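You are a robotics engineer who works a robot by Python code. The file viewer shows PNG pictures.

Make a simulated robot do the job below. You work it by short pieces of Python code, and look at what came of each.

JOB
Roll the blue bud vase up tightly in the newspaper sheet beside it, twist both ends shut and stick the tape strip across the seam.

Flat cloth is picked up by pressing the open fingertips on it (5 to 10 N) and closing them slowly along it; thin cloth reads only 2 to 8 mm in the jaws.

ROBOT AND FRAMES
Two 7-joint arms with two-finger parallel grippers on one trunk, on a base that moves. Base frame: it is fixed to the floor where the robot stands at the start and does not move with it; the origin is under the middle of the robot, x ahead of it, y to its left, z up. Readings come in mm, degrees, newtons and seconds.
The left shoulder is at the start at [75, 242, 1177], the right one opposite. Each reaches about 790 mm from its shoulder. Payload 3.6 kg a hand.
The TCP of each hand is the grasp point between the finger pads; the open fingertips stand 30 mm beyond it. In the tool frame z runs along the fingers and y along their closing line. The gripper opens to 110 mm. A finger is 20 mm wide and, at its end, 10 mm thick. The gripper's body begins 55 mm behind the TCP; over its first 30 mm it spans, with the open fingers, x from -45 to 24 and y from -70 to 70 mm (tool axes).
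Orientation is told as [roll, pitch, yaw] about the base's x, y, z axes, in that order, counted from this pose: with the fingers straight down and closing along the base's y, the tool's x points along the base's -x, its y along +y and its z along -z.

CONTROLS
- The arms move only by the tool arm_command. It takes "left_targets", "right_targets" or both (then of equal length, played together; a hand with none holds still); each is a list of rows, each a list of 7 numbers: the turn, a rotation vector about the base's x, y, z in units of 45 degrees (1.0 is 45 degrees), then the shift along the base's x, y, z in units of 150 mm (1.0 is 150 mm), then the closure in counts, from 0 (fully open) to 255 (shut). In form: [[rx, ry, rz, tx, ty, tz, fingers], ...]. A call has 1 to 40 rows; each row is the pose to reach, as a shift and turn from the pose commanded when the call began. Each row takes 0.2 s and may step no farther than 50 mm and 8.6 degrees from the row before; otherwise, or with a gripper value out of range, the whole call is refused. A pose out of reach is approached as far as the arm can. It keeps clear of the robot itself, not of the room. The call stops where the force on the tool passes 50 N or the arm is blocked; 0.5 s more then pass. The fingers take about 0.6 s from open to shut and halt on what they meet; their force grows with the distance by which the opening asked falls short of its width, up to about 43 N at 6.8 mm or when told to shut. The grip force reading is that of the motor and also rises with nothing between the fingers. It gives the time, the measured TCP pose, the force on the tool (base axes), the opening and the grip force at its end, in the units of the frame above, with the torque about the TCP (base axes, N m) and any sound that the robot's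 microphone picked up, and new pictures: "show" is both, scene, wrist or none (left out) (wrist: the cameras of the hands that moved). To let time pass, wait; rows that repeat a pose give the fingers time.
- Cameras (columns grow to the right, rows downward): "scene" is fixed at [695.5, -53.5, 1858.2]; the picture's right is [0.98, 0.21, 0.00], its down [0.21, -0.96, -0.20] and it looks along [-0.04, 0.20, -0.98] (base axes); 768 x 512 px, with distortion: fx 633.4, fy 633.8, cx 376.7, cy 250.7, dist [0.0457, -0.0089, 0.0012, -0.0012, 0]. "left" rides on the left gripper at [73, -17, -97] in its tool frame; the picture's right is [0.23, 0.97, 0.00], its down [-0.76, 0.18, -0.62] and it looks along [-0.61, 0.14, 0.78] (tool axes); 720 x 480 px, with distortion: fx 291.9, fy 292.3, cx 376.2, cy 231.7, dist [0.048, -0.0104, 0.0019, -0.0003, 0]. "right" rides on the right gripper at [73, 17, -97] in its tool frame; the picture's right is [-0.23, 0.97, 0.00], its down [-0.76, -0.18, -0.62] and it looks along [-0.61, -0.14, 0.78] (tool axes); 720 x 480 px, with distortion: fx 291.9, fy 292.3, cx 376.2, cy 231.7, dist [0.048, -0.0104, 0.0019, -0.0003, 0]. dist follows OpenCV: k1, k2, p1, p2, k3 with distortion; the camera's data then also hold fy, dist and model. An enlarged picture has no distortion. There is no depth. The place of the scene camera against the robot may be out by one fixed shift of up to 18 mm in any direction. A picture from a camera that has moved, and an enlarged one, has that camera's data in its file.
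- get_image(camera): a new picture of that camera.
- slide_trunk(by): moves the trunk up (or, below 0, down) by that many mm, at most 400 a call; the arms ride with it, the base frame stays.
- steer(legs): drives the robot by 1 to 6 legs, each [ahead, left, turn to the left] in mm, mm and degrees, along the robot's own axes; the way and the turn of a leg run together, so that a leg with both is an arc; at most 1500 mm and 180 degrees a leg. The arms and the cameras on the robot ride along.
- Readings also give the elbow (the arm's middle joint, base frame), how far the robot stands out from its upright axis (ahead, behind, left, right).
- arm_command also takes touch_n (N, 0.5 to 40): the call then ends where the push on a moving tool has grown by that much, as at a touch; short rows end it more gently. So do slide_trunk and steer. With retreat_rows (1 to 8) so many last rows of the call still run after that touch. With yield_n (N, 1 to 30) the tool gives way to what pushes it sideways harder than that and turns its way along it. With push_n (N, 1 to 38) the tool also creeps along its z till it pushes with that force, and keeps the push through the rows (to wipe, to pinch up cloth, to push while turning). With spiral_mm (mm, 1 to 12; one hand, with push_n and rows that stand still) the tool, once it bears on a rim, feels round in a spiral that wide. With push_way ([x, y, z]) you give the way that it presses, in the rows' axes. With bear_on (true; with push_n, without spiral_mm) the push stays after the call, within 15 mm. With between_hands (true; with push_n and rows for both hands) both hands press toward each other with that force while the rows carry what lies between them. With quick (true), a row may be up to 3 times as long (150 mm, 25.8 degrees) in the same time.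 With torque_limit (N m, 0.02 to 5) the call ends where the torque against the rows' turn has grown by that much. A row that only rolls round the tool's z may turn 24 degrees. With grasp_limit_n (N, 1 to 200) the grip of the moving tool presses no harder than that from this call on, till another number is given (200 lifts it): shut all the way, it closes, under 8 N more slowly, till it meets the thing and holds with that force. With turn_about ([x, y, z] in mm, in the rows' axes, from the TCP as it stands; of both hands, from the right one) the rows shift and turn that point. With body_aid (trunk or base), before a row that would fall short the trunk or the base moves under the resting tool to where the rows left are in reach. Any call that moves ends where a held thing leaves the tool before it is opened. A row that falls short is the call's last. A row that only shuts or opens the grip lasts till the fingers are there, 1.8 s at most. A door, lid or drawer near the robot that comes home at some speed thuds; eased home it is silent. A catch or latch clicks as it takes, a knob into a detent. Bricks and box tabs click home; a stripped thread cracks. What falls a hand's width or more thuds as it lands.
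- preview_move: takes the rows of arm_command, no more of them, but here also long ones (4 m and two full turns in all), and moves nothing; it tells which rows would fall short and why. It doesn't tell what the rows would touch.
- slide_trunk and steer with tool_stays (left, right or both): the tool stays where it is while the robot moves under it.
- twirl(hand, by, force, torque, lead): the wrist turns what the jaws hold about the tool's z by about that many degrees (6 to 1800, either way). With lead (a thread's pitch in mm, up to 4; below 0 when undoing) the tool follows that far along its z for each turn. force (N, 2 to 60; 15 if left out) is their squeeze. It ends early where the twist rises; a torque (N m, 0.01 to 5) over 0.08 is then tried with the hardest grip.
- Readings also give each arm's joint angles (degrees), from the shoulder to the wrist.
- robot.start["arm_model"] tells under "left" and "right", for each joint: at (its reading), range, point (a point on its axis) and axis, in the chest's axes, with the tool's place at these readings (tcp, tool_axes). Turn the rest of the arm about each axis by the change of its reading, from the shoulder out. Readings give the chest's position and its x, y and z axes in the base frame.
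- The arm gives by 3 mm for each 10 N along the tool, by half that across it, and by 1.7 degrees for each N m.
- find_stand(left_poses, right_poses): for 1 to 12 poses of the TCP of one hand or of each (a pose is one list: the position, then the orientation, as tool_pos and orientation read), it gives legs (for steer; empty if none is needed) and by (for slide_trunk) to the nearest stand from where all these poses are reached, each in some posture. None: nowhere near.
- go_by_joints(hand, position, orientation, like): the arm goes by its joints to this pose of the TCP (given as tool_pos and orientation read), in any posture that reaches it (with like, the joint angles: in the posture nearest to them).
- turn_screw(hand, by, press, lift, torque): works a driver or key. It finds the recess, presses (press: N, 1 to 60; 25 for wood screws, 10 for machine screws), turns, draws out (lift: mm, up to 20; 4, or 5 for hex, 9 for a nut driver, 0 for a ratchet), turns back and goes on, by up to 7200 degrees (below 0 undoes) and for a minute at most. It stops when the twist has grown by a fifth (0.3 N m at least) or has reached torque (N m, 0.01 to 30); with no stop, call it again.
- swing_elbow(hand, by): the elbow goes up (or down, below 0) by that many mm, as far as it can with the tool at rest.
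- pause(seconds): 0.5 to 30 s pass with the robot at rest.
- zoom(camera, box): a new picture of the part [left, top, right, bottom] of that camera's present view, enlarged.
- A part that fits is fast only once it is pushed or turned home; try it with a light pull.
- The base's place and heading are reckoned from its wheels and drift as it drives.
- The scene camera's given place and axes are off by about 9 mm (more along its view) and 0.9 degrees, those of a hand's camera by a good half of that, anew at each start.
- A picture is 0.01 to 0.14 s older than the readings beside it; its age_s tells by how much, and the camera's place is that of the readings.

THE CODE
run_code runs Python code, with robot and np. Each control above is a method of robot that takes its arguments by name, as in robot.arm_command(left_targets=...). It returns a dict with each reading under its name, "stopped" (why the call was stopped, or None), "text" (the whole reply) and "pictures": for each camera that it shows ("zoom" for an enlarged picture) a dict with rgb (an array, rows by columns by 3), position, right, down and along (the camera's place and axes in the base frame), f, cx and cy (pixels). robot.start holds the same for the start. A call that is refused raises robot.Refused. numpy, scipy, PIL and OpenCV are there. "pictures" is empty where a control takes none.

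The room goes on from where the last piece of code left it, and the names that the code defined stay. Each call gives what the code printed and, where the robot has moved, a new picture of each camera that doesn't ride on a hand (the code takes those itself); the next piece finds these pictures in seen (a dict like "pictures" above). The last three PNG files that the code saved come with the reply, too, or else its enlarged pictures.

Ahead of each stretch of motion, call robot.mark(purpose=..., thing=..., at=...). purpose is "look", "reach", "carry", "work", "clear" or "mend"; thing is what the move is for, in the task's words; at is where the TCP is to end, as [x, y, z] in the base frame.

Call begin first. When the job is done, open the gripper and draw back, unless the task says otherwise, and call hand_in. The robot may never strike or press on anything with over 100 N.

Request:
begin()

```text
The code runs in /workdir/runs/start0.
t: 0.0
left_tool_pos: [427.3, 342.1, 1179.6]
left_orientation: [0.0, 0.0, 0.1]
left_wrist_force: [0.3, -0.2, -0.3]
left_torque: [-0.04, -0.03, 0.0]
left_finger_gap: 109.9
left_finger_force: 0.0
left_joint angles: [137.5, 63.3, -102.5, 104.8, 163.9, -136.3, 94.3]
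left_elbow: [206.2, 505.0, 1275.8]
right_tool_pos: [403.2, -81.2, 1167.2]
right_orientation: [0.1, 0.0, 0.0]
right_wrist_force: [0.4, 0.0, -0.4]
right_torque: [0.01, 0.02, -0.02]
right_finger_gap: 110.2
right_finger_force: 0.1
right_joint angles: [133.1, 26.9, -96.6, 106.2, -94.0, 110.5, -138.1]
right_elbow: [318.4, -354.6, 1337.9]
trunk travel left (down, up): [-293.0, 470.0]
robot x, y, heading: [-1.0, -3.4, -0.1]
stands out: [479.0, 270.0, 578.0, 417.0]
chest position: [56.3, 0.8, 1179.2]
chest axes: [[0.9881, 0.0, -0.1541], [0.0, 1.0, -0.0001], [0.1541, 0.0001, 0.9881]]
at 0 s; pictures: scene
```

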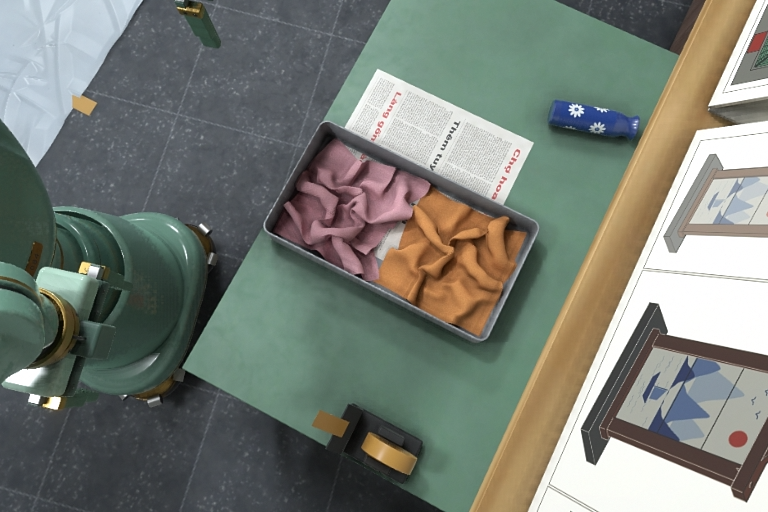

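```python
import numpy as np, cv2
from PIL import Image
print({k:(v if k not in ('pictures',) else None) for k,v in robot.start.items()})
p=robot.start['pictures']['scene']
print({k:v for k,v in p.items() if k!='rgb'})
for c in ['left','right']:
    r=robot.get_image(camera=c)
    pp=r['pictures'][c]
    print({k:v for k,v in pp.items() if k!='rgb'})
    Image.fromarray(pp['rgb']).save(f'{c}0.png')
r=robot.zoom(camera='scene',box=[240,30,680,370])
print(r['text'])
Image.fromarray(r['pictures']['zoom']['rgb']).save('z0.png')
```

```text
{'stopped': None, 'text': 't: 0.0\nleft_tool_pos: [427.3, 342.1, 1179.6]\nleft_orientation: [0.0, 0.0, 0.1]\nleft_wrist_force: [0.3, -0.2, -0.3]\nleft_torque: [-0.04, -0.03, 0.0]\nleft_finger_gap: 109.9\nleft_finger_force: 0.0\nleft_joint angles: [137.5, 63.3, -102.5, 104.8, 163.9, -136.3, 94.3]\nleft_elbow: [206.2, 505.0, 1275.8]\nright_tool_pos: [403.2, -81.2, 1167.2]\nright_orientation: [0.1, 0.0, 0.0]\nright_wrist_force: [0.4, 0.0, -0.4]\nright_torque: [0.01, 0.02, -0.02]\nright_finger_gap: 110.2\nright_finger_force: 0.1\nright_joint angles: [133.1, 26.9, -96.6, 106.2, -94.0, 110.5, -138.1]\nright_elbow: [318.4, -354.6, 1337.9]\ntrunk travel left (down, up): [-293.0, 470.0]\nrobot x, y, heading: [-1.0, -3.4, -0.1]\nstands out: [479.0, 270.0, 578.0, 417.0]\nchest position: [56.3, 0.8, 1179.2]\nchest axes: [[0.9881, 0.0, -0.1541], [0.0, 1.0, -0.0001], [0.1541, 0.0001, 0.9881]]', 't': 0.0, 'left_tool_pos': [427.3, 342.1, 1179.6], 'left_orientation': [0.0, 0.0, 0.1], 'left_wrist_force': [0.3, -0.2, -0.3], 'left_torque': [-0.04, -0.03, 0.0], 'left_finger_gap': 109.9, 'left_finger_force': 0.0, 'left_joint angles': [137.5, 63.3, -102.5, 104.8, 163.9, -136.3, 94.3], 'left_elbow': [206.2, 505.0, 1275.8], 'right_tool_pos': [403.2, -81.2, 1167.2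], 'right_orientation': [0.1, 0.0, 0.0], 'right_wrist_force': [0.4, 0.0, -0.4], 'right_torque': [0.01, 0.02, -0.02], 'right_finger_gap': 110.2, 'right_finger_force': 0.1, 'right_joint angles': [133.1, 26.9, -96.6, 106.2, -94.0, 110.5, -138.1], 'right_elbow': [318.4, -354.6, 1337.9], 'trunk travel left (down, up)': [-293.0, 470.0], 'robot x, y, heading': [-1.0, -3.4, -0.1], 'stands out': [479.0, 270.0, 578.0, 417.0], 'chest position': [56.3, 0.8, 1179.2], 'chest axes': [[0.9881, 0.0, -0.1541], [0.0, 1.0, -0.0001], [0.1541, 0.0001, 0.9881]], 'pictures': None, 'arm_model': {'left': {'at': [137.5, 63.3, -102.47, 104.78, 163.86, -136.29, 94.33], 'range': [[-66.0, 170.0], [-23.0, 147.0], [-147.0, 147.0], [2.0, 144.0], [-164.0, 164.0], [-164.0, 164.0], [-172.0, 172.0]], 'point': [[19.4, 173.5, 0.2], [19.4, 241.6, 0.2], [47.8, 325.2, 31.3], [135.8, 507.5, 118.2], [209.5, 469.3, 167.8], [336.0, 341.6, 245.4], [344.5, 341.6, 191.1]], 'axis': [[0.0, -1.0, -0.0001], [-0.7376, -0.0001, 0.6752], [-0.3034, -0.8933, -0.3315], [0.59, 0.0971, -0.8015], [-0.6461, 0.6521, -0.3966], [-0.9305, 0.0644, 0.3607], [-0.1546, 0.0002, 0.988]], 'slides': [False, False, False, False, False, False, False], 'tcp': [365.4, 341.6, 57.7], 'tool_axes': [[-0.988, -0.0012, -0.1546], [-0.0012, 1.0, -0.0004], [0.1546, -0.0002, -0.988]]}, 'right': {'at': [133.14, 26.89, -96.57, 106.19, -93.96, 110.5, -138.09], 'range': [[-66.0, 170.0], [-23.0, 147.0], [-147.0, 147.0], [2.0, 144.0], [-164.0, 164.0], [-164.0, 164.0], [-172.0, 172.0]], 'point': [[19.4, -173.8, 0.2], [19.4, -241.8, 0.2], [80.3, -284.2, 57.3], [234.2, -357.1, 197.1], [274.9, -272.6, 220.1], [315.7, -81.2, 229.0], [324.2, -81.2, 174.6]], 'axis': [[0.0, -1.0, -0.0001], [0.6842, 0.0001, -0.7293], [0.6505, -0.4523, 0.6102], [-0.642, 0.1019, 0.7599], [0.2085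, 0.977, 0.0451], [-0.4947, 0.6444, -0.5831], [0.1538, 0.0002, -0.9881]], 'slides': [False, False, False, False, False, False, False], 'tcp': [344.9, -81.2, 41.2], 'tool_axes': [[-0.9881, -0.0001, -0.1538], [-0.0002, 1.0, 0.0001], [0.1538, 0.0002, -0.9881]]}}}
{'position': array([ 695.5,  -53.5, 1858.2]), 'right': array([0.9768, 0.214 , 0.    ]), 'down': array([ 0.2097, -0.9571, -0.1998]), 'along': array([-0.0428,  0.1952, -0.9798]), 'f': 633.4, 'cx': 376.7, 'cy': 250.7, 'fy': 633.8, 'dist': array([ 0.0457, -0.0089,  0.0012, -0.0012,  0.    ]), 'model': 'radial', 'age_s': 0.076}
{'position': array([ 352.2,  323.7, 1277.6]), 'right': array([-2.293e-01,  9.734e-01, -6.000e-04]), 'down': array([0.7602, 0.1795, 0.6244]), 'along': array([ 0.6079,  0.1427, -0.7811]), 'f': 291.9, 'cx': 376.2, 'cy': 231.7, 'fy': 292.3, 'dist': array([ 0.048 , -0.0104,  0.0019, -0.0003,  0.    ]), 'model': 'radial', 'age_s': 0.036}
{'position': array([ 333. ,  -63.7, 1266.1]), 'right': array([ 0.2256,  0.9743, -0.0016]), 'down': array([ 0.7623, -0.1755,  0.623 ]), 'along': array([ 0.6067, -0.1417, -0.7822]), 'f': 291.9, 'cx': 376.2, 'cy': 231.7, 'fy': 292.3, 'dist': array([ 0.048 , -0.0104,  0.0019, -0.0003,  0.    ]), 'model': 'radial', 'age_s': 0.016}
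1.51 times; it has an f, cx and cy of its own
at 0 s; pictures: left0.png, right0.png, z0.png
```

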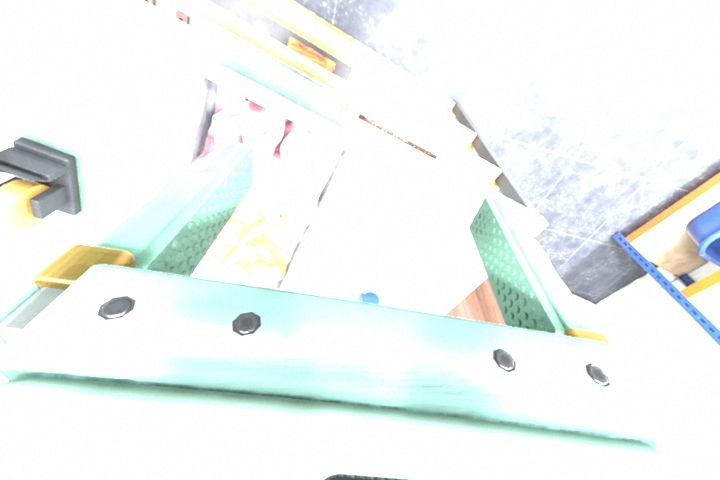

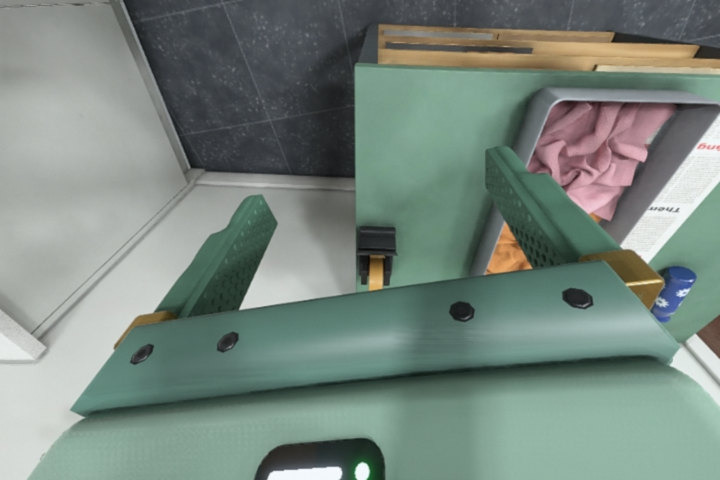

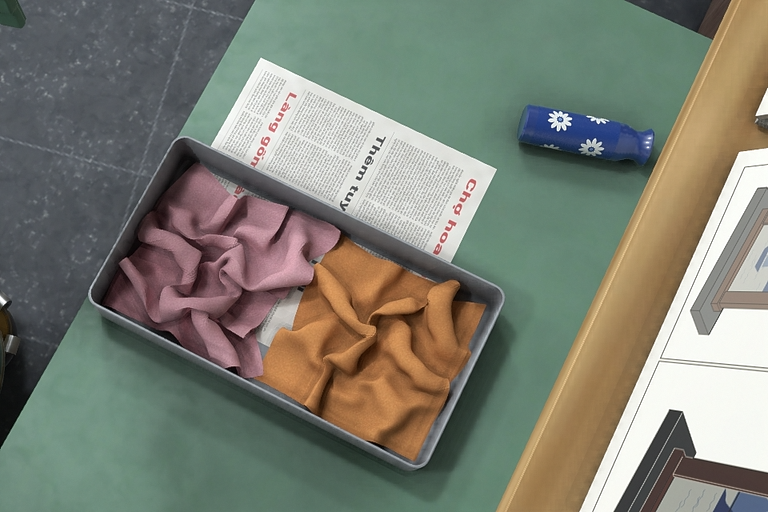

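```python
def zoom(cam,box,name):
    r=robot.zoom(camera=cam,box=box)
    p=r['pictures']['zoom']
    Image.fromarray(p['rgb']).save(name)
    return p
z1=zoom('scene',[320,120,500,280],'z1.png')
z2=zoom('right',[460,50,720,350],'z2.png')
z3=zoom('scene',[290,380,450,500],'z3.png')
```

```text
at 0 s; pictures: z1.png, z2.png, z3.png
```

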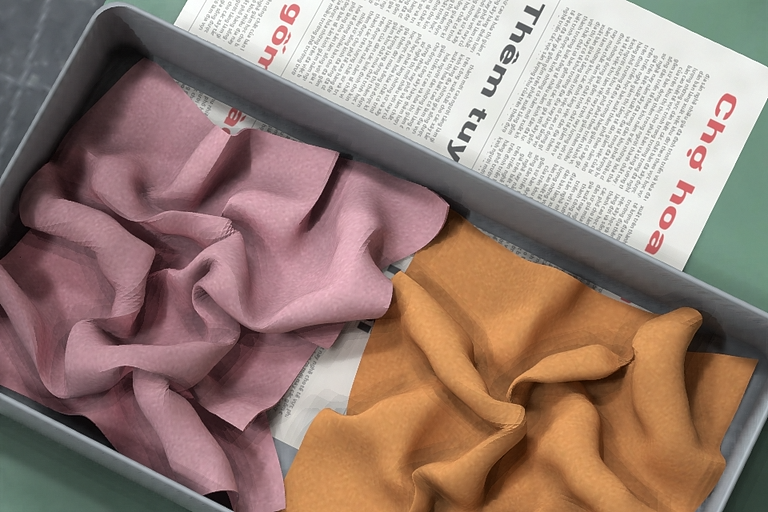

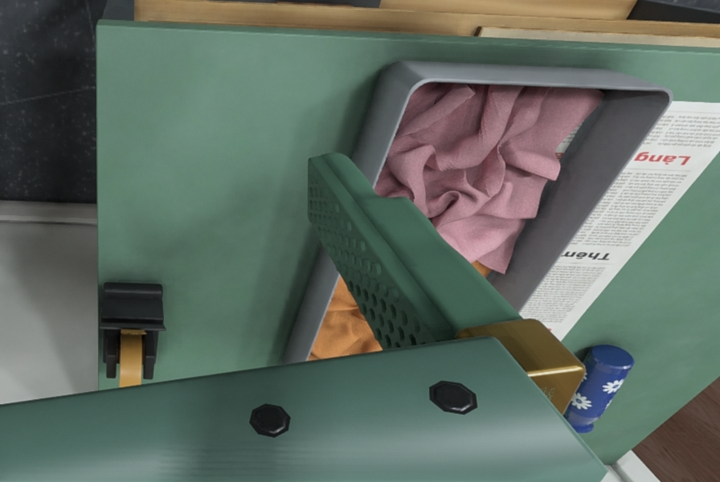

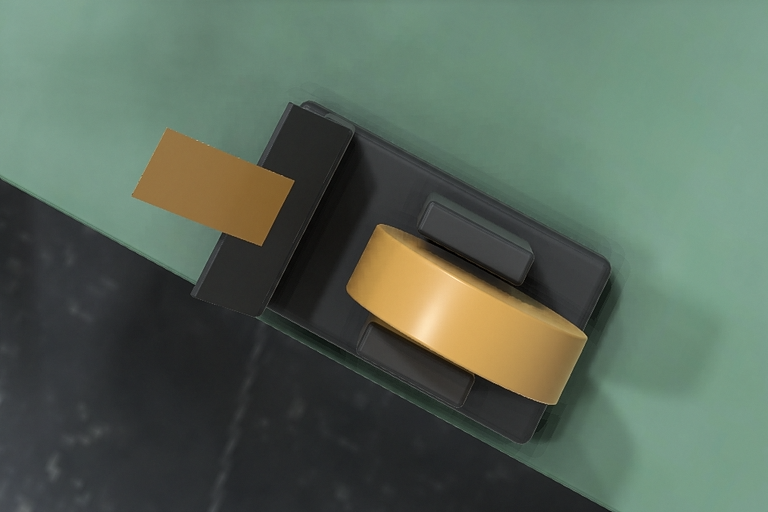

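```python
def ray(p,uv):
    uv=np.array(uv,float)
    if 'dist' in p and p.get('dist') is not None and np.any(p['dist']):
        K=np.array([[p['f'],0,p['cx']],[0,p.get('fy',p['f']),p['cy']],[0,0,1.]])
        xy=cv2.undistortPoints(uv.reshape(1,1,2),K,np.array(p['dist'],float)).ravel()
    else:
        xy=np.array([(uv[0]-p['cx'])/p['f'],(uv[1]-p['cy'])/p.get('fy',p['f'])])
    d=np.array(p['along'])+xy[0]*np.array(p['right'])+xy[1]*np.array(p['down'])
    return np.array(p['position'],float),d/np.linalg.norm(d)
def atz(p,uv,z):
    o,d=ray(p,uv); return o+d*(z-o[2])/d[2]
def tri(*obs):
    A=np.zeros((3,3));b=np.zeros(3);rs=[]
    for p,uv in obs:
        o,d=ray(p,uv);M=np.eye(3)-np.outer(d,d);A+=M;b+=M@o;rs.append((o,M))
    X=np.linalg.solve(A,b)
    return X.round(1),[round(float(np.linalg.norm(M@(X-o))),1) for o,M in rs]
def proj(p,X):
    v=np.array(X,float)-np.array(p['position'])
    c=np.array([v@p['right'],v@p['down'],v@p['along']])
    K=np.array([[p['f'],0,p['cx']],[0,p.get('fy',p['f']),p['cy']],[0,0,1.]])
    d=np.array(p['dist'],float) if p.get('dist') is not None else np.zeros(5)
    return cv2.projectPoints(c.reshape(1,1,3),np.zeros(3),np.zeros(3),K,d)[0].ravel()
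np.set_printoptions(suppress=True,precision=2)
S0=robot.start['pictures']['scene']
R0=robot.get_image(camera='right')['pictures']['right']
L0=robot.get_image(camera='left')['pictures']['left']
print('table corner',tri((S0,(184,368)),(R0,(356,64))))
print('vase',tri((S0,(552,113)),(z2,(610,358))))
z4=zoom('right',[330,200,430,300],'z4.png')
z5=zoom('left',[0,100,160,260],'z5.png')
z6=zoom('scene',[530,70,660,170],'z6.png')
```

```text
table corner (array([ 393.7, -102. ,  834.6]), [3.0, 3.0])
vase (array([894.8, 434.2, 848.9]), [9.8, 9.8])
at 0 s; pictures: z4.png, z5.png, z6.png
```

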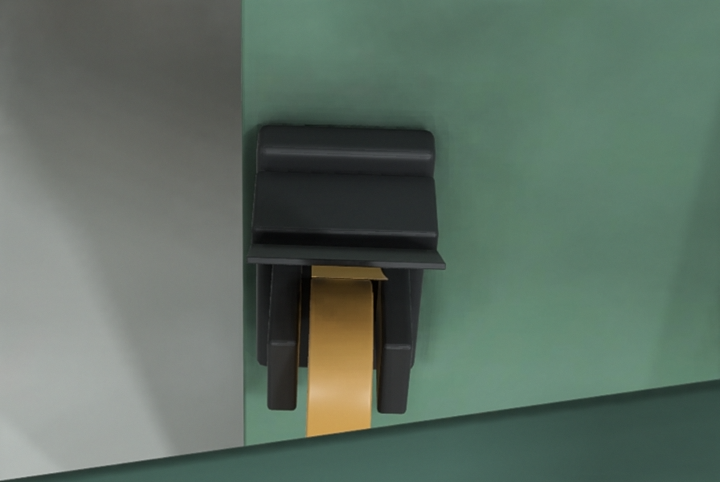

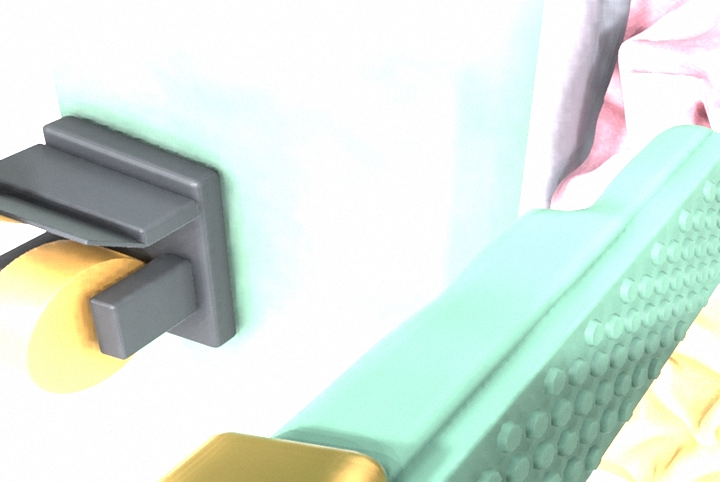

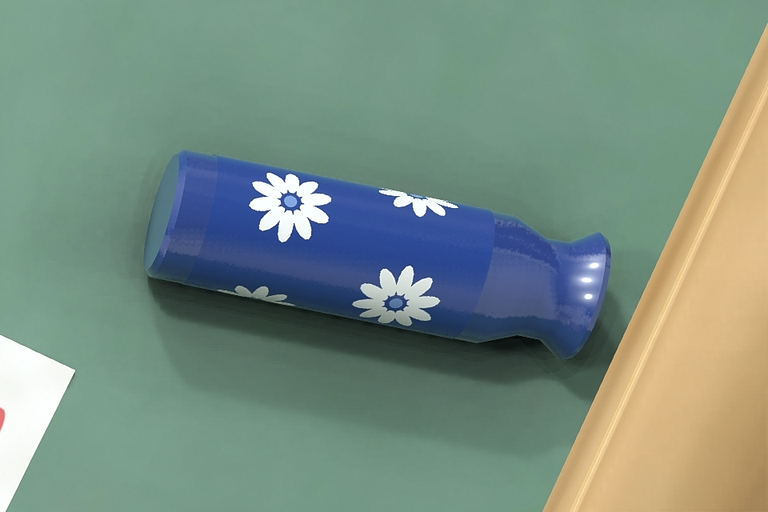

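```python
for zt in [820,835]:
    print('z',zt)
    for n,uv in dict(corner=(184,368),front=(391,0),right=(443,511),left1=(556,0),left2=(678,54),p1=(378,69),p2=(533,143),p3=(345,127),p4=(503,204),pfar=(320+275*180/768*1.0,140+440*180/768*0.9)).items():
        print(n,atz(S0,uv,zt))
# rectified top view
def topview(p,z,x0,x1,y0,y1,s=1.0,frame=None):
    # image: up=+x(u), left=+y(v)
    us=np.arange(x1,x0,-1/s); vs=np.arange(y1,y0,-1/s)
    U,V=np.meshgrid(us,vs,indexing='ij')
    if frame is None: X,Y=U,V
    else:
        o,a=frame; X=o[0]+U*np.cos(a)-V*np.sin(a); Y=o[1]+U*np.sin(a)+V*np.cos(a)
    P=np.stack([X,Y,np.full_like(X,z)],-1)-np.array(p['position'])
    c=np.stack([P@p['right'],P@p['down'],P@p['along']],-1)
    x=c[...,0]/c[...,2];y=c[...,1]/c[...,2]
    if p.get('dist') is not None:
        k1,k2,p1,p2,k3=p['dist'];r2=x*x+y*y;f=1+k1*r2+k2*r2*r2
        x,y=x*f+2*p1*x*y+p2*(r2+2*x*x),y*f+p1*(r2+2*y*y)+2*p2*x*y
    mx=(p['f']*x+p['cx']).astype(np.float32);my=(p.get('fy',p['f'])*y+p['cy']).astype(np.float32)
    mx[c[...,2]<=0]=-1
    return cv2.remap(p['rgb'],mx,my,cv2.INTER_CUBIC)
def grid(im,x0,x1,y0,y1,s,step=100):
    im=im.copy()
    for u in np.arange(np.ceil(x0/step)*step,x1,step):
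        r=int((x1-u)*s);cv2.line(im,(0,r),(im.shape[1],r),(255,255,0),1);cv2.putText(im,str(int(u)),(2,r-2),0,0.45,(255,0,0),1)
    for v in np.arange(np.ceil(y0/step)*step,y1,step):
        c=int((y1-v)*s);cv2.line(im,(c,0),(c,im.shape[0]),(255,255,0),1);cv2.putText(im,str(int(v)),(c+2,12),0,0.45,(255,0,0),1)
    return im
b=(300,1200,-350,800)
Image.fromarray(grid(topview(S0,833,*b,0.9),*b,0.9)).save('top.png')
Image.fromarray(grid(topview(R0,833,*b,0.9),*b,0.9)).save('topR.png')
```

```text
z 820
corner [389.79 -99.71 820.  ]
front [576.62 610.74 820.  ]
right [ 836.52 -221.88  820.  ]
left1 [867.5  673.23 820.  ]
left2 [1093.91  613.29  820.  ]
p1 [582.23 474.58 820.  ]
p2 [873.38 396.63 820.  ]
p3 [549.35 355.98 820.  ]
p4 [842.14 278.16 820.  ]
pfar [656.32 186.11 820.  ]
z 835
corner [394.21 -99.04 835.  ]
front [578.33 601.15 835.  ]
right [ 834.49 -219.45  835.  ]
left1 [865.01 662.73 835.  ]
left2 [1088.15  603.66  835.  ]
p1 [583.87 466.95 835.  ]
p2 [870.81 390.12 835.  ]
p3 [551.46 350.06 835.  ]
p4 [840.02 273.36 835.  ]
pfar [656.89 182.65 835.  ]
at 0 s; pictures: top.png, topR.png
```

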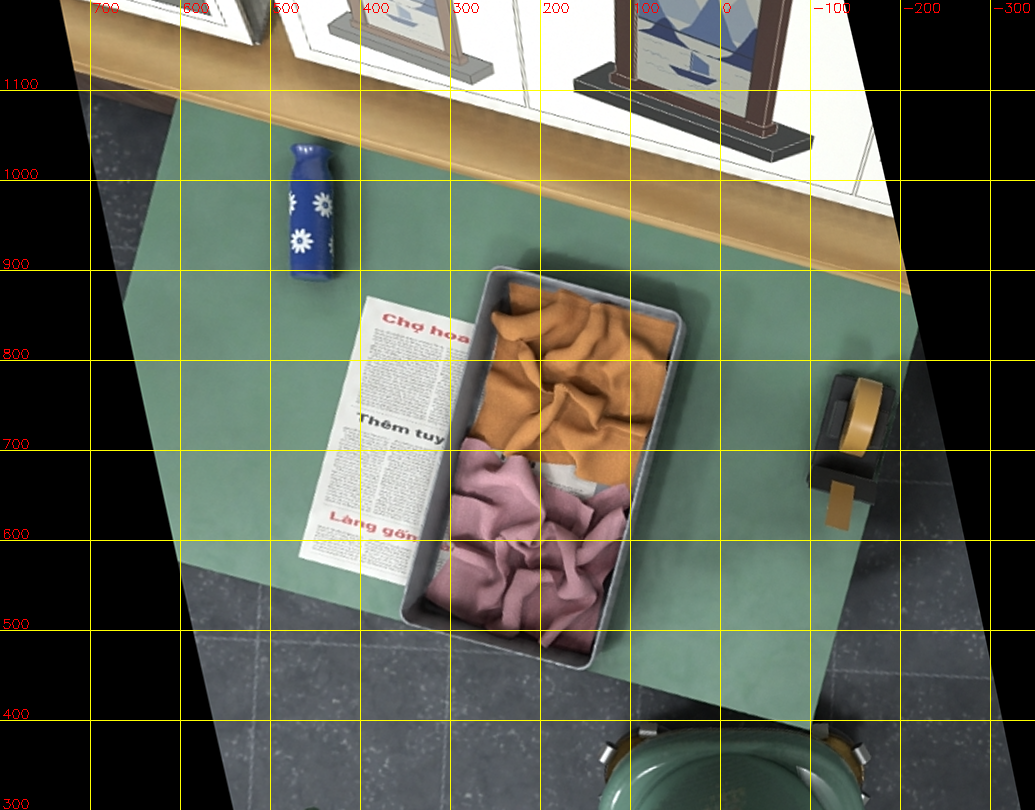

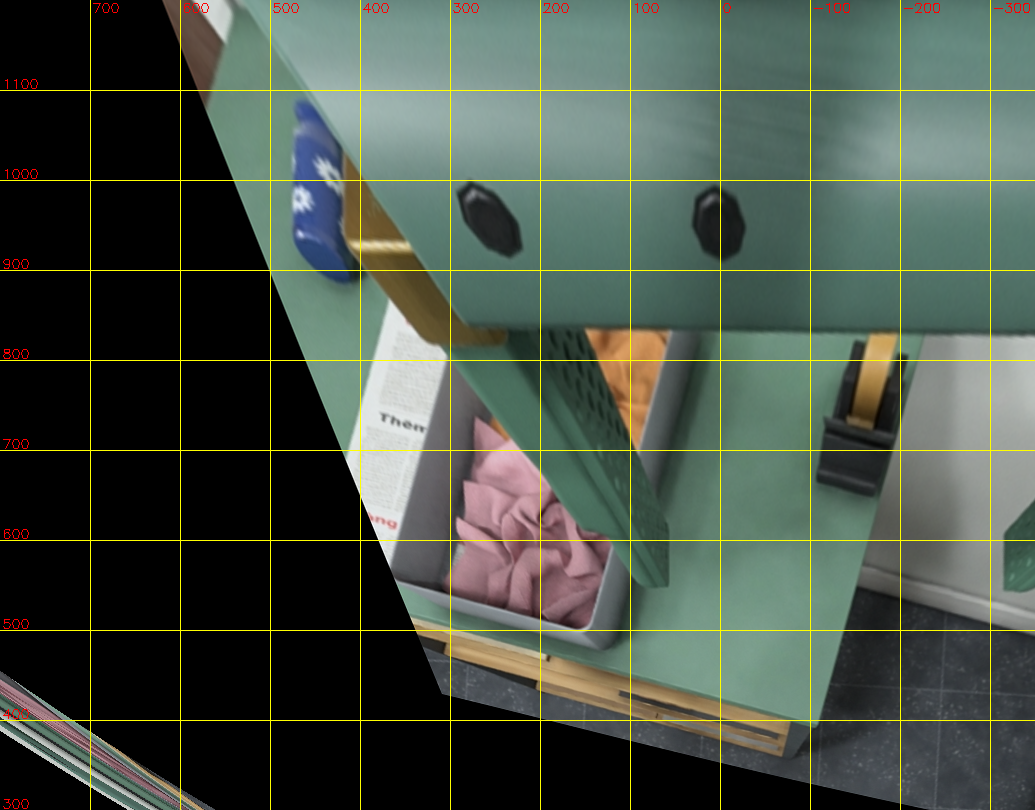

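```python
O=np.array([394.,-99.]);A=np.radians(-14.8)
Uh=np.array([np.cos(A),np.sin(A),0]);Vh=np.array([-np.sin(A),np.cos(A),0]);Zh=np.array([0,0,1.])
def T(P):
    P=np.array(P,float);d=P-np.array([O[0],O[1],0]);return np.array([d@Uh,d@Vh,P[2]])
def B(u,v,z): return np.array([O[0],O[1],0])+u*Uh+v*Vh+z*Zh
print('cam',T(S0['position']))
print('baseboard',T(atz(R0,(300,178),0)),T(atz(R0,(200,172),0)),T(atz(R0,(350,180),0)))
for n,(a,b_) in dict(trayFR=((264,227),(549,93)),trayFL=((326,122),(719,98))).items():
    X,e=tri((S0,a),(R0,b_));print(n,T(X),e)
for uv in [(470,511),(600,230),(706,0)]:
    print('wood front',[T(atz(S0,uv,z)).round() for z in (833,1100,1300)])
for uv in [(528,511),(690,135)]:
    print('wood back',[T(atz(S0,uv,z)).round() for z in (833,1100,1300)])
print('base',T(atz(S0,(215,250),100)),atz(S0,(215,250),100),atz(S0,(205,290),200))
za=zoom('scene',[468,0,768,260],'za.png')
zb=zoom('right',[600,230,720,400],'zb.png')
zc=zoom('left',[300,0,720,340],'zc.png')
```

```text
cam [ 279.87  121.01 1858.2 ]
baseboard [ 621.08 -329.72   -0.  ] [ 606.93 -791.72    0.  ] [623.63 -89.37   0.  ]
trayFR [ 15.85 244.98 867.7 ] [10.0, 10.0]
trayFL [ 19.18 451.99 866.6 ] [7.3, 7.3]
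wood front [array([493.,  15., 833.]), array([ 438.,   42., 1100.]), array([ 396.,   63., 1300.])]
wood front [array([497., 507., 833.]), array([ 441.,  407., 1100.]), array([ 398.,  331., 1300.])]
wood front [array([496., 976., 833.]), array([ 440.,  753., 1100.]), array([ 398.,  586., 1300.])]
wood back [array([571.,  55., 833.]), array([ 495.,   72., 1100.]), array([ 438.,   85., 1300.])]
wood back [array([566., 729., 833.]), array([ 492.,  570., 1100.]), array([ 436.,  452., 1300.])]
base [-290.97  233.62  100.  ] [172.36 201.2  100.  ] [205.03  77.61 200.  ]
at 0 s; pictures: za.png, zb.png, zc.png
```

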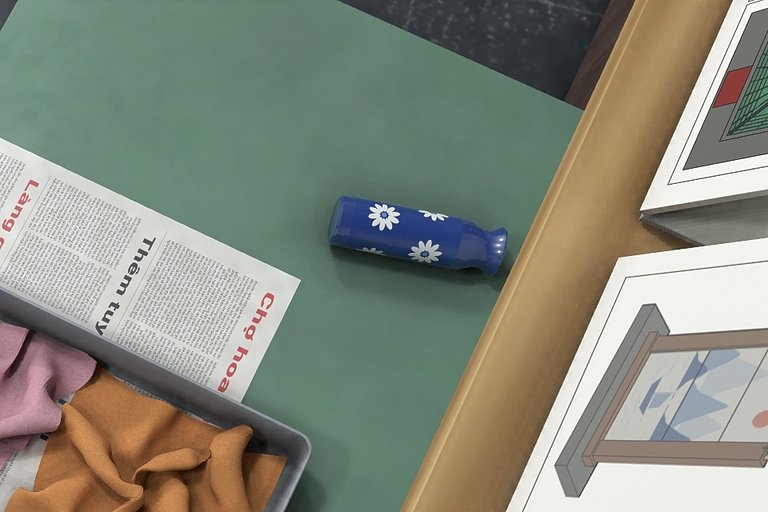

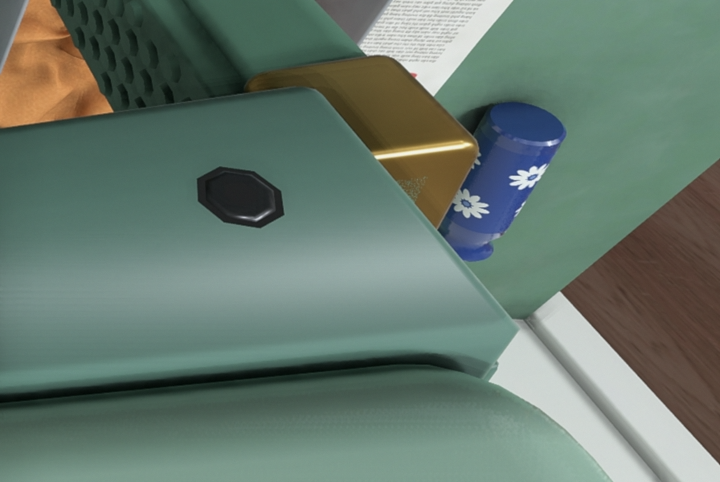

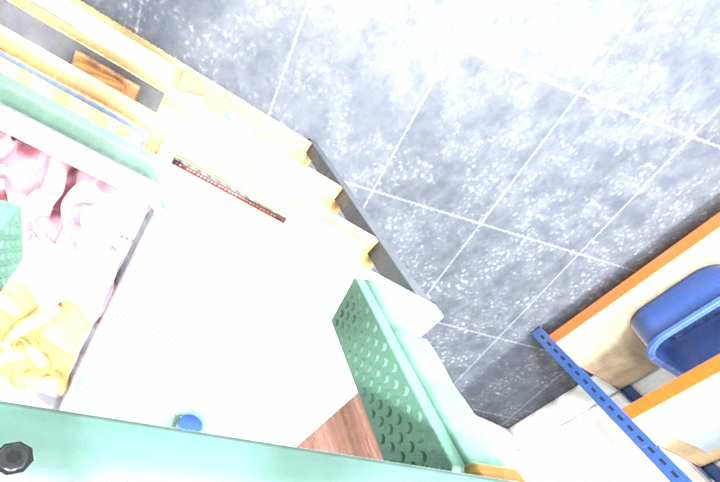

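```python
zc2=zc
print('rack foot',T(atz(zc,(620,450),0)),'rack shelf corner',[T(atz(zc,(540,335),z)).round() for z in (0,150,400,800)])
print('under-table tiers',[T(atz(zc,(310,140),z)).round() for z in (0,150,300)], 'tablecorner',T(atz(zc,(444,316),833)))
print('dust',T(atz(S0,(84,104),0)),T(atz(S0,(143,0),0)),T(atz(S0,(37,165),0)))
zs=zoom('scene',[330,50,550,280],'zs.png')
zt=zoom('scene',[360,215,420,275],'zt.png')
for uv in [(180,152),(148,272),(490,210),(470,342),(603,233),(566,358)]:
    print('vase',T(atz(z6,uv,833+24)))
print(robot.preview_move.__doc__)
```

```text
rack foot [ 450.66 3123.85    0.  ] rack shelf corner [array([ 155., 2080.,    0.]), array([ 120., 1882.,  150.]), array([  60., 1553.,  400.]), array([ -35., 1027.,  800.])]
under-table tiers [array([ -2., 837.,   0.]), array([-19., 786., 150.]), array([-37., 734., 300.])] tablecorner [ -4.18 841.86 833.  ]
dust [-913.28  457.57    0.  ] [-936.35  847.54    0.  ] [-931.73  224.49    0.  ]
vase [335.36 671.07 857.  ]
vase [343.17 627.73 857.  ]
vase [434.32 698.86 857.  ]
vase [446.43 653.43 857.  ]
vase [470.46 708.34 857.  ]
vase [476.39 662.6  857.  ]
None
at 0 s; pictures: zs.png, zt.png
```

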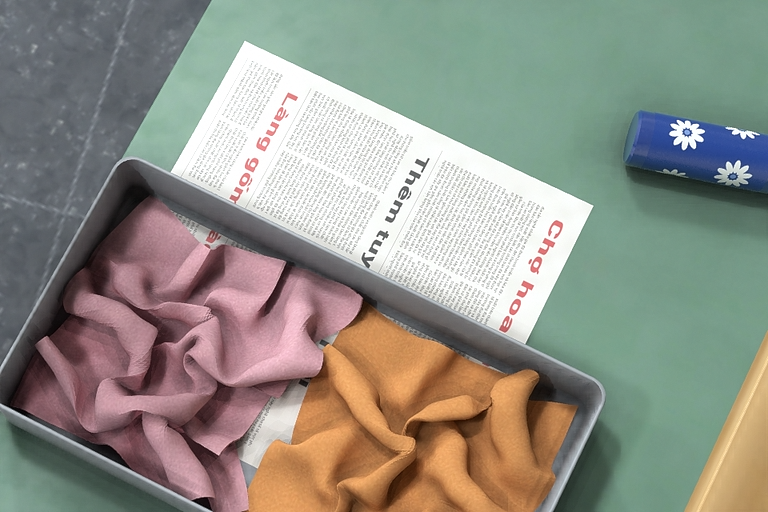

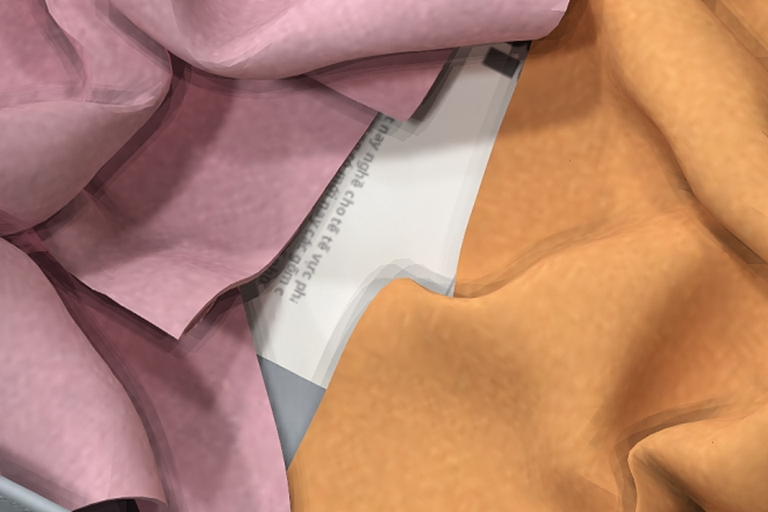

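```python
for p,uv in [(zs,(246,41)),(zs,(593,205)),(zs,(172,172)),(zs,(526,343)),(zt,(258,354)),(zt,(325,388)),(zs,(210,0)),(zs,(122,160))]:
    print(T(atz(p,uv,835)))
from scipy.spatial.transform import Rotation as Rot
R0m=np.diag([-1.,1,-1])
def ori2R(o): return Rot.from_euler('xyz',o,degrees=True).as_matrix()@R0m
def R2ori(R): return Rot.from_matrix(R@R0m.T).as_euler('xyz',degrees=True)
print(ori2R([0,0,0]))
for n,uv in dict(tl=(167,128),tr=(294,181),br=(262,246),bl=(132,195)).items():
    print(n,[T(atz(z3,uv,z)).round() for z in (900,950)])
print(tri((z3,(167,128)),(z4,(388,279))),tri((z3,(132,195)),(z4,(311,278))))
print(tri((z3,(289,102)),(z4,(445,266))),tri((z3,(191,295)),(z4,(247,259))))
```

```text
[ 38.73 596.31 835.  ]
[336.7  596.45 835.  ]
[ 37.9  473.29 835.  ]
[337.13 473.84 835.  ]
[186.93 296.97 835.  ]
[201.45 296.92 835.  ]
[ -2.5  614.53 835.  ]
[ -0.9  464.41 835.  ]
[[-1.  0.  0.]
 [ 0.  1.  0.]
 [ 0.  0. -1.]]
tl [array([225.,  46., 900.]), array([228.,  50., 950.])]
tr [array([271.,  50., 900.]), array([272.,  54., 950.])]
br [array([272.,  26., 900.]), array([272.,  31., 950.])]
bl [array([225.,  21., 900.]), array([228.,  26., 950.])]
(array([ 626.6, -113.3,  953.4]), [4.3, 4.3]) (array([ 620.3, -135.9,  954.2]), [4.3, 4.3])
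(array([661.7, -99.4, 914.2]), [4.9, 4.9]) (array([ 643.6, -165.4,  914.3]), [3.5, 3.5])
at 0 s; pictures: none, as the robot has not moved
```

```python
from scipy.spatial.transform import Slerp
from scipy.optimize import least_squares
def TM(): return np.stack([Uh,Vh,Zh],1)
def rz(a): return Rot.from_euler('z',a,degrees=True).as_matrix()
def ry(a): return Rot.from_euler('y',a,degrees=True).as_matrix()
def rx(a): return Rot.from_euler('x',a,degrees=True).as_matrix()
def RT(yaw=0,pitch=0,roll=0):
    # table-frame attitude: yaw about z, then lean about u (roll>0: fingers point to +v), then about v (pitch>0: fingers point to +u)
    return ry(-pitch)@rx(roll)@rz(yaw)@R0m
def pose7(P,R): return list(np.round(B(*P),1))+list(np.round(R2ori(TM()@R),1))
AM=robot.start['arm_model']
def fk(h,q):
    m=AM[h];R=np.eye(3);t=np.zeros(3);pts=[]
    for a,p,ax,qq in zip(m['at'],m['point'],m['axis'],q):
        p=np.array(p);ax=np.array(ax)/np.linalg.norm(ax);pts.append(R@p+t)
        Rj=Rot.from_rotvec(ax*np.radians(qq-a)).as_matrix()
        t=R@(p-Rj@p)+t;R=R@Rj
    return R@np.array(m['tcp'])+t,R@np.array(m['tool_axes']).T,pts
print(fk('left',AM['left']['at'])[:2])
L=[pose7((190,560,860),RT()),pose7((405,668,860),RT(15,35)),pose7((100,615,870),RT(-90,20)),pose7((190,640,870),RT(-90,-35))]
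Rr=[pose7((-20,610,835),RT(90,55)),pose7((100,610,880),RT(90,0)),pose7((180,610,870),RT(90,-35)),pose7((235,35,945),RT(90,50))]
for a,b_ in [(L,None),(None,Rr),(L,Rr)]:
    kw={}
    if a: kw['left_poses']=a
    if b_: kw['right_poses']=b_
    try: print(robot.find_stand(**kw)['text'])
    except Exception as e: print('ERR',e)
```

```text
(array([365.4, 341.6,  57.7]), array([[-0.99, -0.  ,  0.15],
       [-0.  ,  1.  , -0.  ],
       [-0.15, -0.  , -0.99]]))
legs: [[225.0, 150.0, 0.0], [0.0, 0.0, -30.0]]
by: 0.0
legs: [[150.0, 300.0, 0.0], [0.0, 0.0, 30.0]]
by: -200.0
legs: None
by: None
at 0 s; pictures: scene
```

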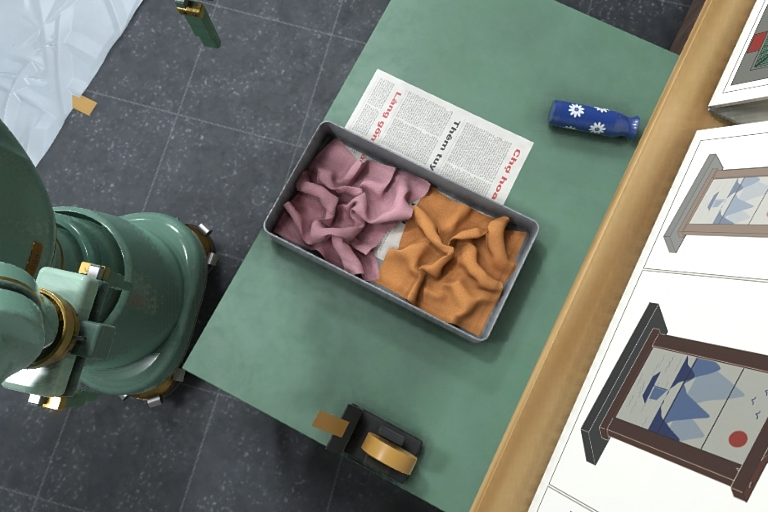

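```python
CH_R=np.array(robot.start['chest axes']).T; CH_P=np.array(robot.start['chest position'])-np.array([-1,-3.4,0])
def rod(ax,a):
    K=np.array([[0,-ax[2],ax[1]],[ax[2],0,-ax[0]],[-ax[1],ax[0],0]]);return np.eye(3)+np.sin(a)*K+(1-np.cos(a))*K@K
_M={h:(np.array(AM[h]['at']),np.array(AM[h]['point']),np.array([np.array(a)/np.linalg.norm(a) for a in AM[h]['axis']]),np.array(AM[h]['tcp']),Rot.from_matrix(np.array(AM[h]['tool_axes']).T).as_matrix(),np.array(AM[h]['range'])) for h in AM}
def fkj(h,q):
    at,P,AX,tcp,TA,rg=_M[h];R=np.eye(3);t=np.zeros(3);pts=[];axs=[]
    for i in range(7):
        pts.append(R@P[i]+t);axs.append(R@AX[i])
        Rj=rod(AX[i],np.radians(q[i]-at[i]));t=R@(P[i]-Rj@P[i])+t;R=R@Rj
    p=R@tcp+t;pts=np.array(pts);axs=np.array(axs)
    J=np.vstack([np.cross(axs,p-pts).T/200,axs.T])
    return p,R@TA,pts,J
def ik(h,p,R,q0,it=60):
    rg=_M[h][5];q=np.array(q0,float);mid=rg.mean(1);half=(rg[:,1]-rg[:,0])/2
    for k in range(it):
        pp,RR,pts,J=fkj(h,q)
        e=np.r_[(p-pp)/200,Rot.from_matrix(R@RR.T).as_rotvec()]
        Ji=J.T@np.linalg.inv(J@J.T+1e-3*np.eye(6))
        g=-((q-mid)/half)**5*0.15*(k<it-10)
        dq=Ji@e+(np.eye(7)-Ji@J)@g
        dq*=min(1,0.4/(np.abs(dq).max()+1e-9))
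        q=np.clip(q+np.degrees(dq),rg[:,0],rg[:,1])
    pp,RR,pts,J=fkj(h,q)
    err=np.linalg.norm(pp-p)+200*Rot.from_matrix(R@RR.T).magnitude()
    return q,err,pts
def reach(h,P,R,stand,dz=0,n=8,seed=0):
    rs=np.random.RandomState(seed);rg=_M[h][5]
    Ry=rz(stand[2] if len(stand)>2 else 0)
    p=CH_R.T@(Ry.T@(np.array(P,float)-np.array([stand[0],stand[1],0]))-CH_P-[0,0,dz]);Rc=CH_R.T@Ry.T@R
    out=[]
    for i in range(n):
        q0=_M[h][0] if i==0 else np.r_[_M[h][0][:4]+rs.randn(4)*[30,20,30,10],rs.uniform(rg[4:,0],rg[4:,1])*.8]
        q,err,pts=ik(h,p,Rc,q0)
        if err<3: out.append((round(float(np.minimum(q-rg[:,0],rg[:,1]-q).min())),q.round().astype(int).tolist(),(CH_R@pts[5]+CH_P).round().tolist()))
    return sorted(out,key=lambda x:-x[0])
for st in [(-320,600),(-380,600)]:
  print('stand',st)
  for h,P,R,n in [('left',(190,560,860),RT(),'drag'),('left',(405,668,860),rz(15)@RT(0,35),'vase35'),('left',(405,668,860),rz(15)@RT(0,50),'vase50'),('left',(100,615,870),RT(-90,0,-35),'placeL'),('left',(100,640,870),RT(-90,40),'L+40'),('left',(150,640,870),RT(-90,-40),'L-40'),('right',(-20,610,835),RT(90,55),'edge'),('right',(100,610,870),RT(90,40),'R+40'),('right',(150,610,870),RT(90,-40),'R-40'),('right',(235,35,945),RT(90,50),'tape')]:
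    o=reach(h,P,R,st);print(n,o[:1],[x[1] for x in o if x[1][5]*(o[0][1][5])<0][:1])
```

```text
stand (-320, 600)
drag [(22, [81, -1, -87, 66, 105, -103, 99], [510.0, -40.0, 1050.0])] [[94, -2, -108, 66, -112, 85, -135]]
vase35 [(9, [81, -14, -79, 12, 59, -62, 71], [620.0, 40.0, 1016.0])] [[84, -15, -111, 12, -122, 58, -138]]
vase50 [(20, [74, -3, -79, 39, 34, -68, 96], [584.0, 30.0, 982.0])] [[89, -6, -125, 39, -144, 57, -100]]
placeL [(35, [65, 33, -78, 109, 92, -70, -1], [420.0, 124.0, 1026.0])] [[69, 34, -83, 109, -123, 65, 144]]
L+40 [(22, [75, 19, -101, 122, 63, -120, 56], [298.0, 40.0, 1015.0])] [[119, -10, -142, 122, -158, 77, -140]]
L-40 [(10, [80, 0, -85, 44, 154, -139, 10], [592.0, 40.0, 1016.0])] []
edge [(23, [22, 11, -88, 121, 4, -130, 32], [144.0, 10.0, 944.0])] [[89, -21, -138, 121, 157, 144, -169]]
R+40 [(28, [84, 9, -109, 116, 69, -116, 63], [298.0, 10.0, 1016.0])] [[118, -15, -138, 116, -152, 76, -143]]
R-40 [(13, [78, -10, -76, 30, 148, -144, 11], [592.0, 10.0, 1016.0])] []
tape [(58, [80, 84, -89, 86, 92, -25, -79], [409.0, -565.0, 1067.0])] [[87, 84, -98, 86, -100, 24, 89]]
stand (-380, 600)
drag [(13, [81, -10, -81, 40, 101, -102, 81], [570.0, -40.0, 1050.0])] [[91, -11, -108, 40, -108, 88, -155]]
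vase35 [] []
vase50 [] []
placeL [(49, [65, 28, -72, 95, 99, -73, -11], [480.0, 124.0, 1026.0])] [[94, 27, -112, 95, -88, 40, 137]]
L+40 [(32, [72, 21, -93, 112, 58, -110, 39], [358.0, 40.0, 1015.0])] [[118, -5, -143, 112, -154, 67, -147]]
L-40 [] []
edge [(27, [43, 12, -94, 117, 26, -134, 47], [204.0, 10.0, 944.0])] [[89, -10, -134, 117, 158, 131, -172]]
R+40 [(35, [81, 12, -102, 106, 63, -106, 46], [358.0, 10.0, 1016.0])] [[117, -11, -140, 106, -148, 67, -149]]
R-40 [] []
tape [(63, [79, 73, -84, 71, 100, -30, -87], [469.0, -565.0, 1067.0])] [[89, 73, -98, 71, -90, 26, 79]]
at 0 s; pictures: none, as the robot has not moved
```

```python
tgt=B(-320,600,0);cur=np.array(robot.start['robot x, y, heading'])
th=np.radians(-14.8-cur[2]);d=tgt[:2]-cur[:2]
a=np.radians(cur[2])+th/2
leg=np.array([[np.cos(a),np.sin(a)],[-np.sin(a),np.cos(a)]])@d/(np.sin(th/2)/(th/2))
print(leg)
robot.mark(purpose='reach',thing='newspaper sheet',at=list(B(190,560,860).round()))
last=robot.steer(legs=[[float(leg[0]),float(leg[1]),float(np.degrees(th))]])
print(last['text'])
for c in ['left','right']:
    Image.fromarray(robot.get_image(camera=c)['pictures'][c]['rgb']).save(f'{c}.png')
```

```text
[163.9  594.06]
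t: 3.8
left_tool_pos: [744.0, 802.5, 1179.8]
left_orientation: [-0.1, -0.1, -14.0]
left_wrist_force: [0.3, 0.0, -0.5]
left_torque: [-0.01, -0.02, 0.02]
left_finger_gap: 109.9
left_finger_force: 0.1
left_joint angles: [137.6, 63.3, -102.5, 104.8, 164.0, -136.4, 94.4]
left_elbow: [570.0, 1014.8, 1274.6]
right_tool_pos: [619.9, 397.9, 1167.8]
right_orientation: [0.0, 0.2, -14.1]
right_wrist_force: [-0.4, 0.7, -0.6]
right_torque: [0.01, 0.02, 0.02]
right_finger_gap: 110.2
right_finger_force: 0.1
right_joint angles: [133.1, 26.8, -96.6, 106.1, -94.0, 110.5, -138.1]
right_elbow: [467.0, 150.1, 1341.2]
trunk travel left (down, up): [-293.0, 470.0]
robot x, y, heading: [249.5, 575.0, -14.1]
stands out: [479.0, 308.0, 578.0, 416.0]
chest position: [301.0, 561.0, 1179.6]
chest axes: [[0.9583, -0.2404, -0.1543], [0.2432, 0.97, -0.0005], [0.1498, -0.037, 0.988]]
at 4 s; pictures: scene, left.png, right.png
```

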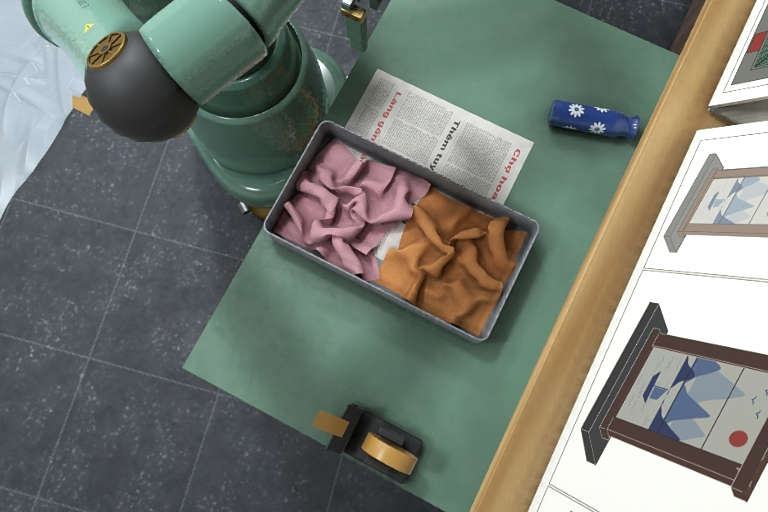

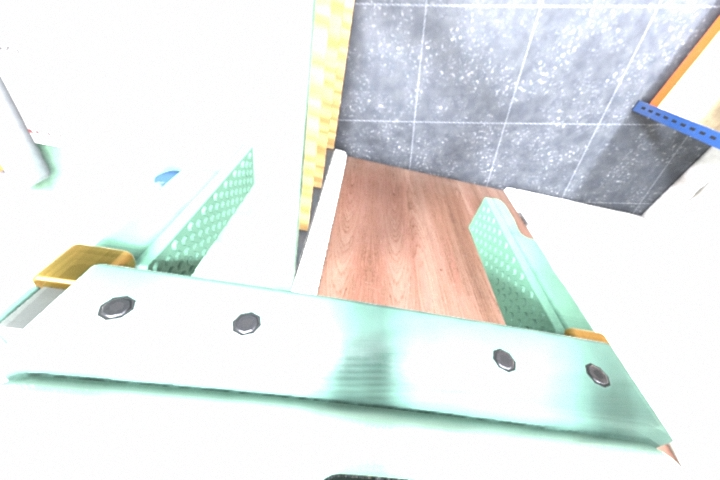

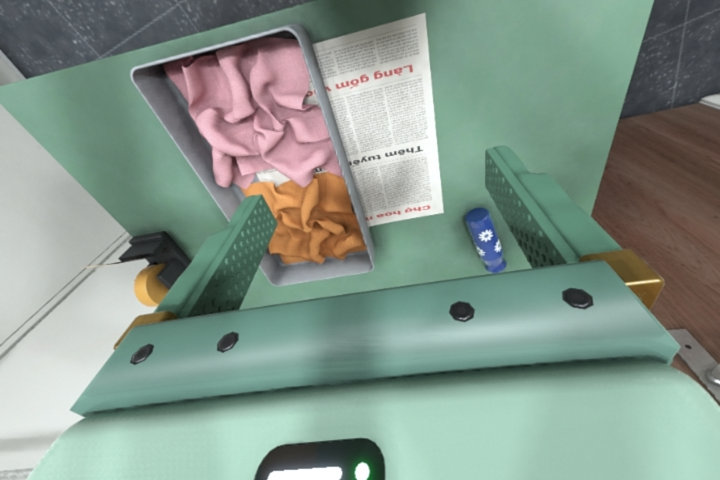

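```python
R1=robot.get_image(camera='right')['pictures']['right'];S1=robot.get_image(camera='scene')['pictures']['scene']
print(T([249.5,575,0]),T(R1['position']))
q1=zoom('right',[280,0,540,290],'q1.png')
q2=zoom('scene',[310,0,410,70],'q2.png')
for n,(a,b_) in dict(pNL=((378,69),(426,13.5)),pFL=((533,143),(442.5,213)),tc=((184,368),(0,88))).items():
    X,e=tri((S0,a),(R1,b_));print(n,T(X),e,T(atz(R1,b_,832)),T(atz(S0,a,832)))
for n,(a,b_) in dict(FR=((264,227),(132,71)),FL=((326,121),(303,25)),BL=((539,226),(374,268)),BR=((484,343),(274,286))).items():
    X,e=tri((S0,a),(R1,b_));print(n,T(X),e)
```

```text
[-311.88  614.73    0.  ] [  20.2   553.42 1264.9 ]
pNL [ 43.43 601.34 833.3 ] [6.8, 6.8] [ 48.7  606.11 832.  ] [ 38.29 597.07 832.  ]
pFL [338.13 601.63 828.8 ] [4.0, 4.0] [338.68 604.72 832.  ] [336.21 596.08 832.  ]
tc [  1.72  -1.41 795.5 ] [12.2, 12.2] [ 13.69  47.94 832.  ] [ -0.61  -0.34 832.  ]
FR [ 20.08 254.78 873.2 ] [9.8, 9.8]
FL [ 19.56 463.47 863.5 ] [9.2, 9.2]
BL [403.58 459.23 872.9 ] [5.8, 5.8]
BR [407.48 252.67 872.7 ] [8.8, 8.8]
at 4 s; pictures: q1.png, q2.png
```

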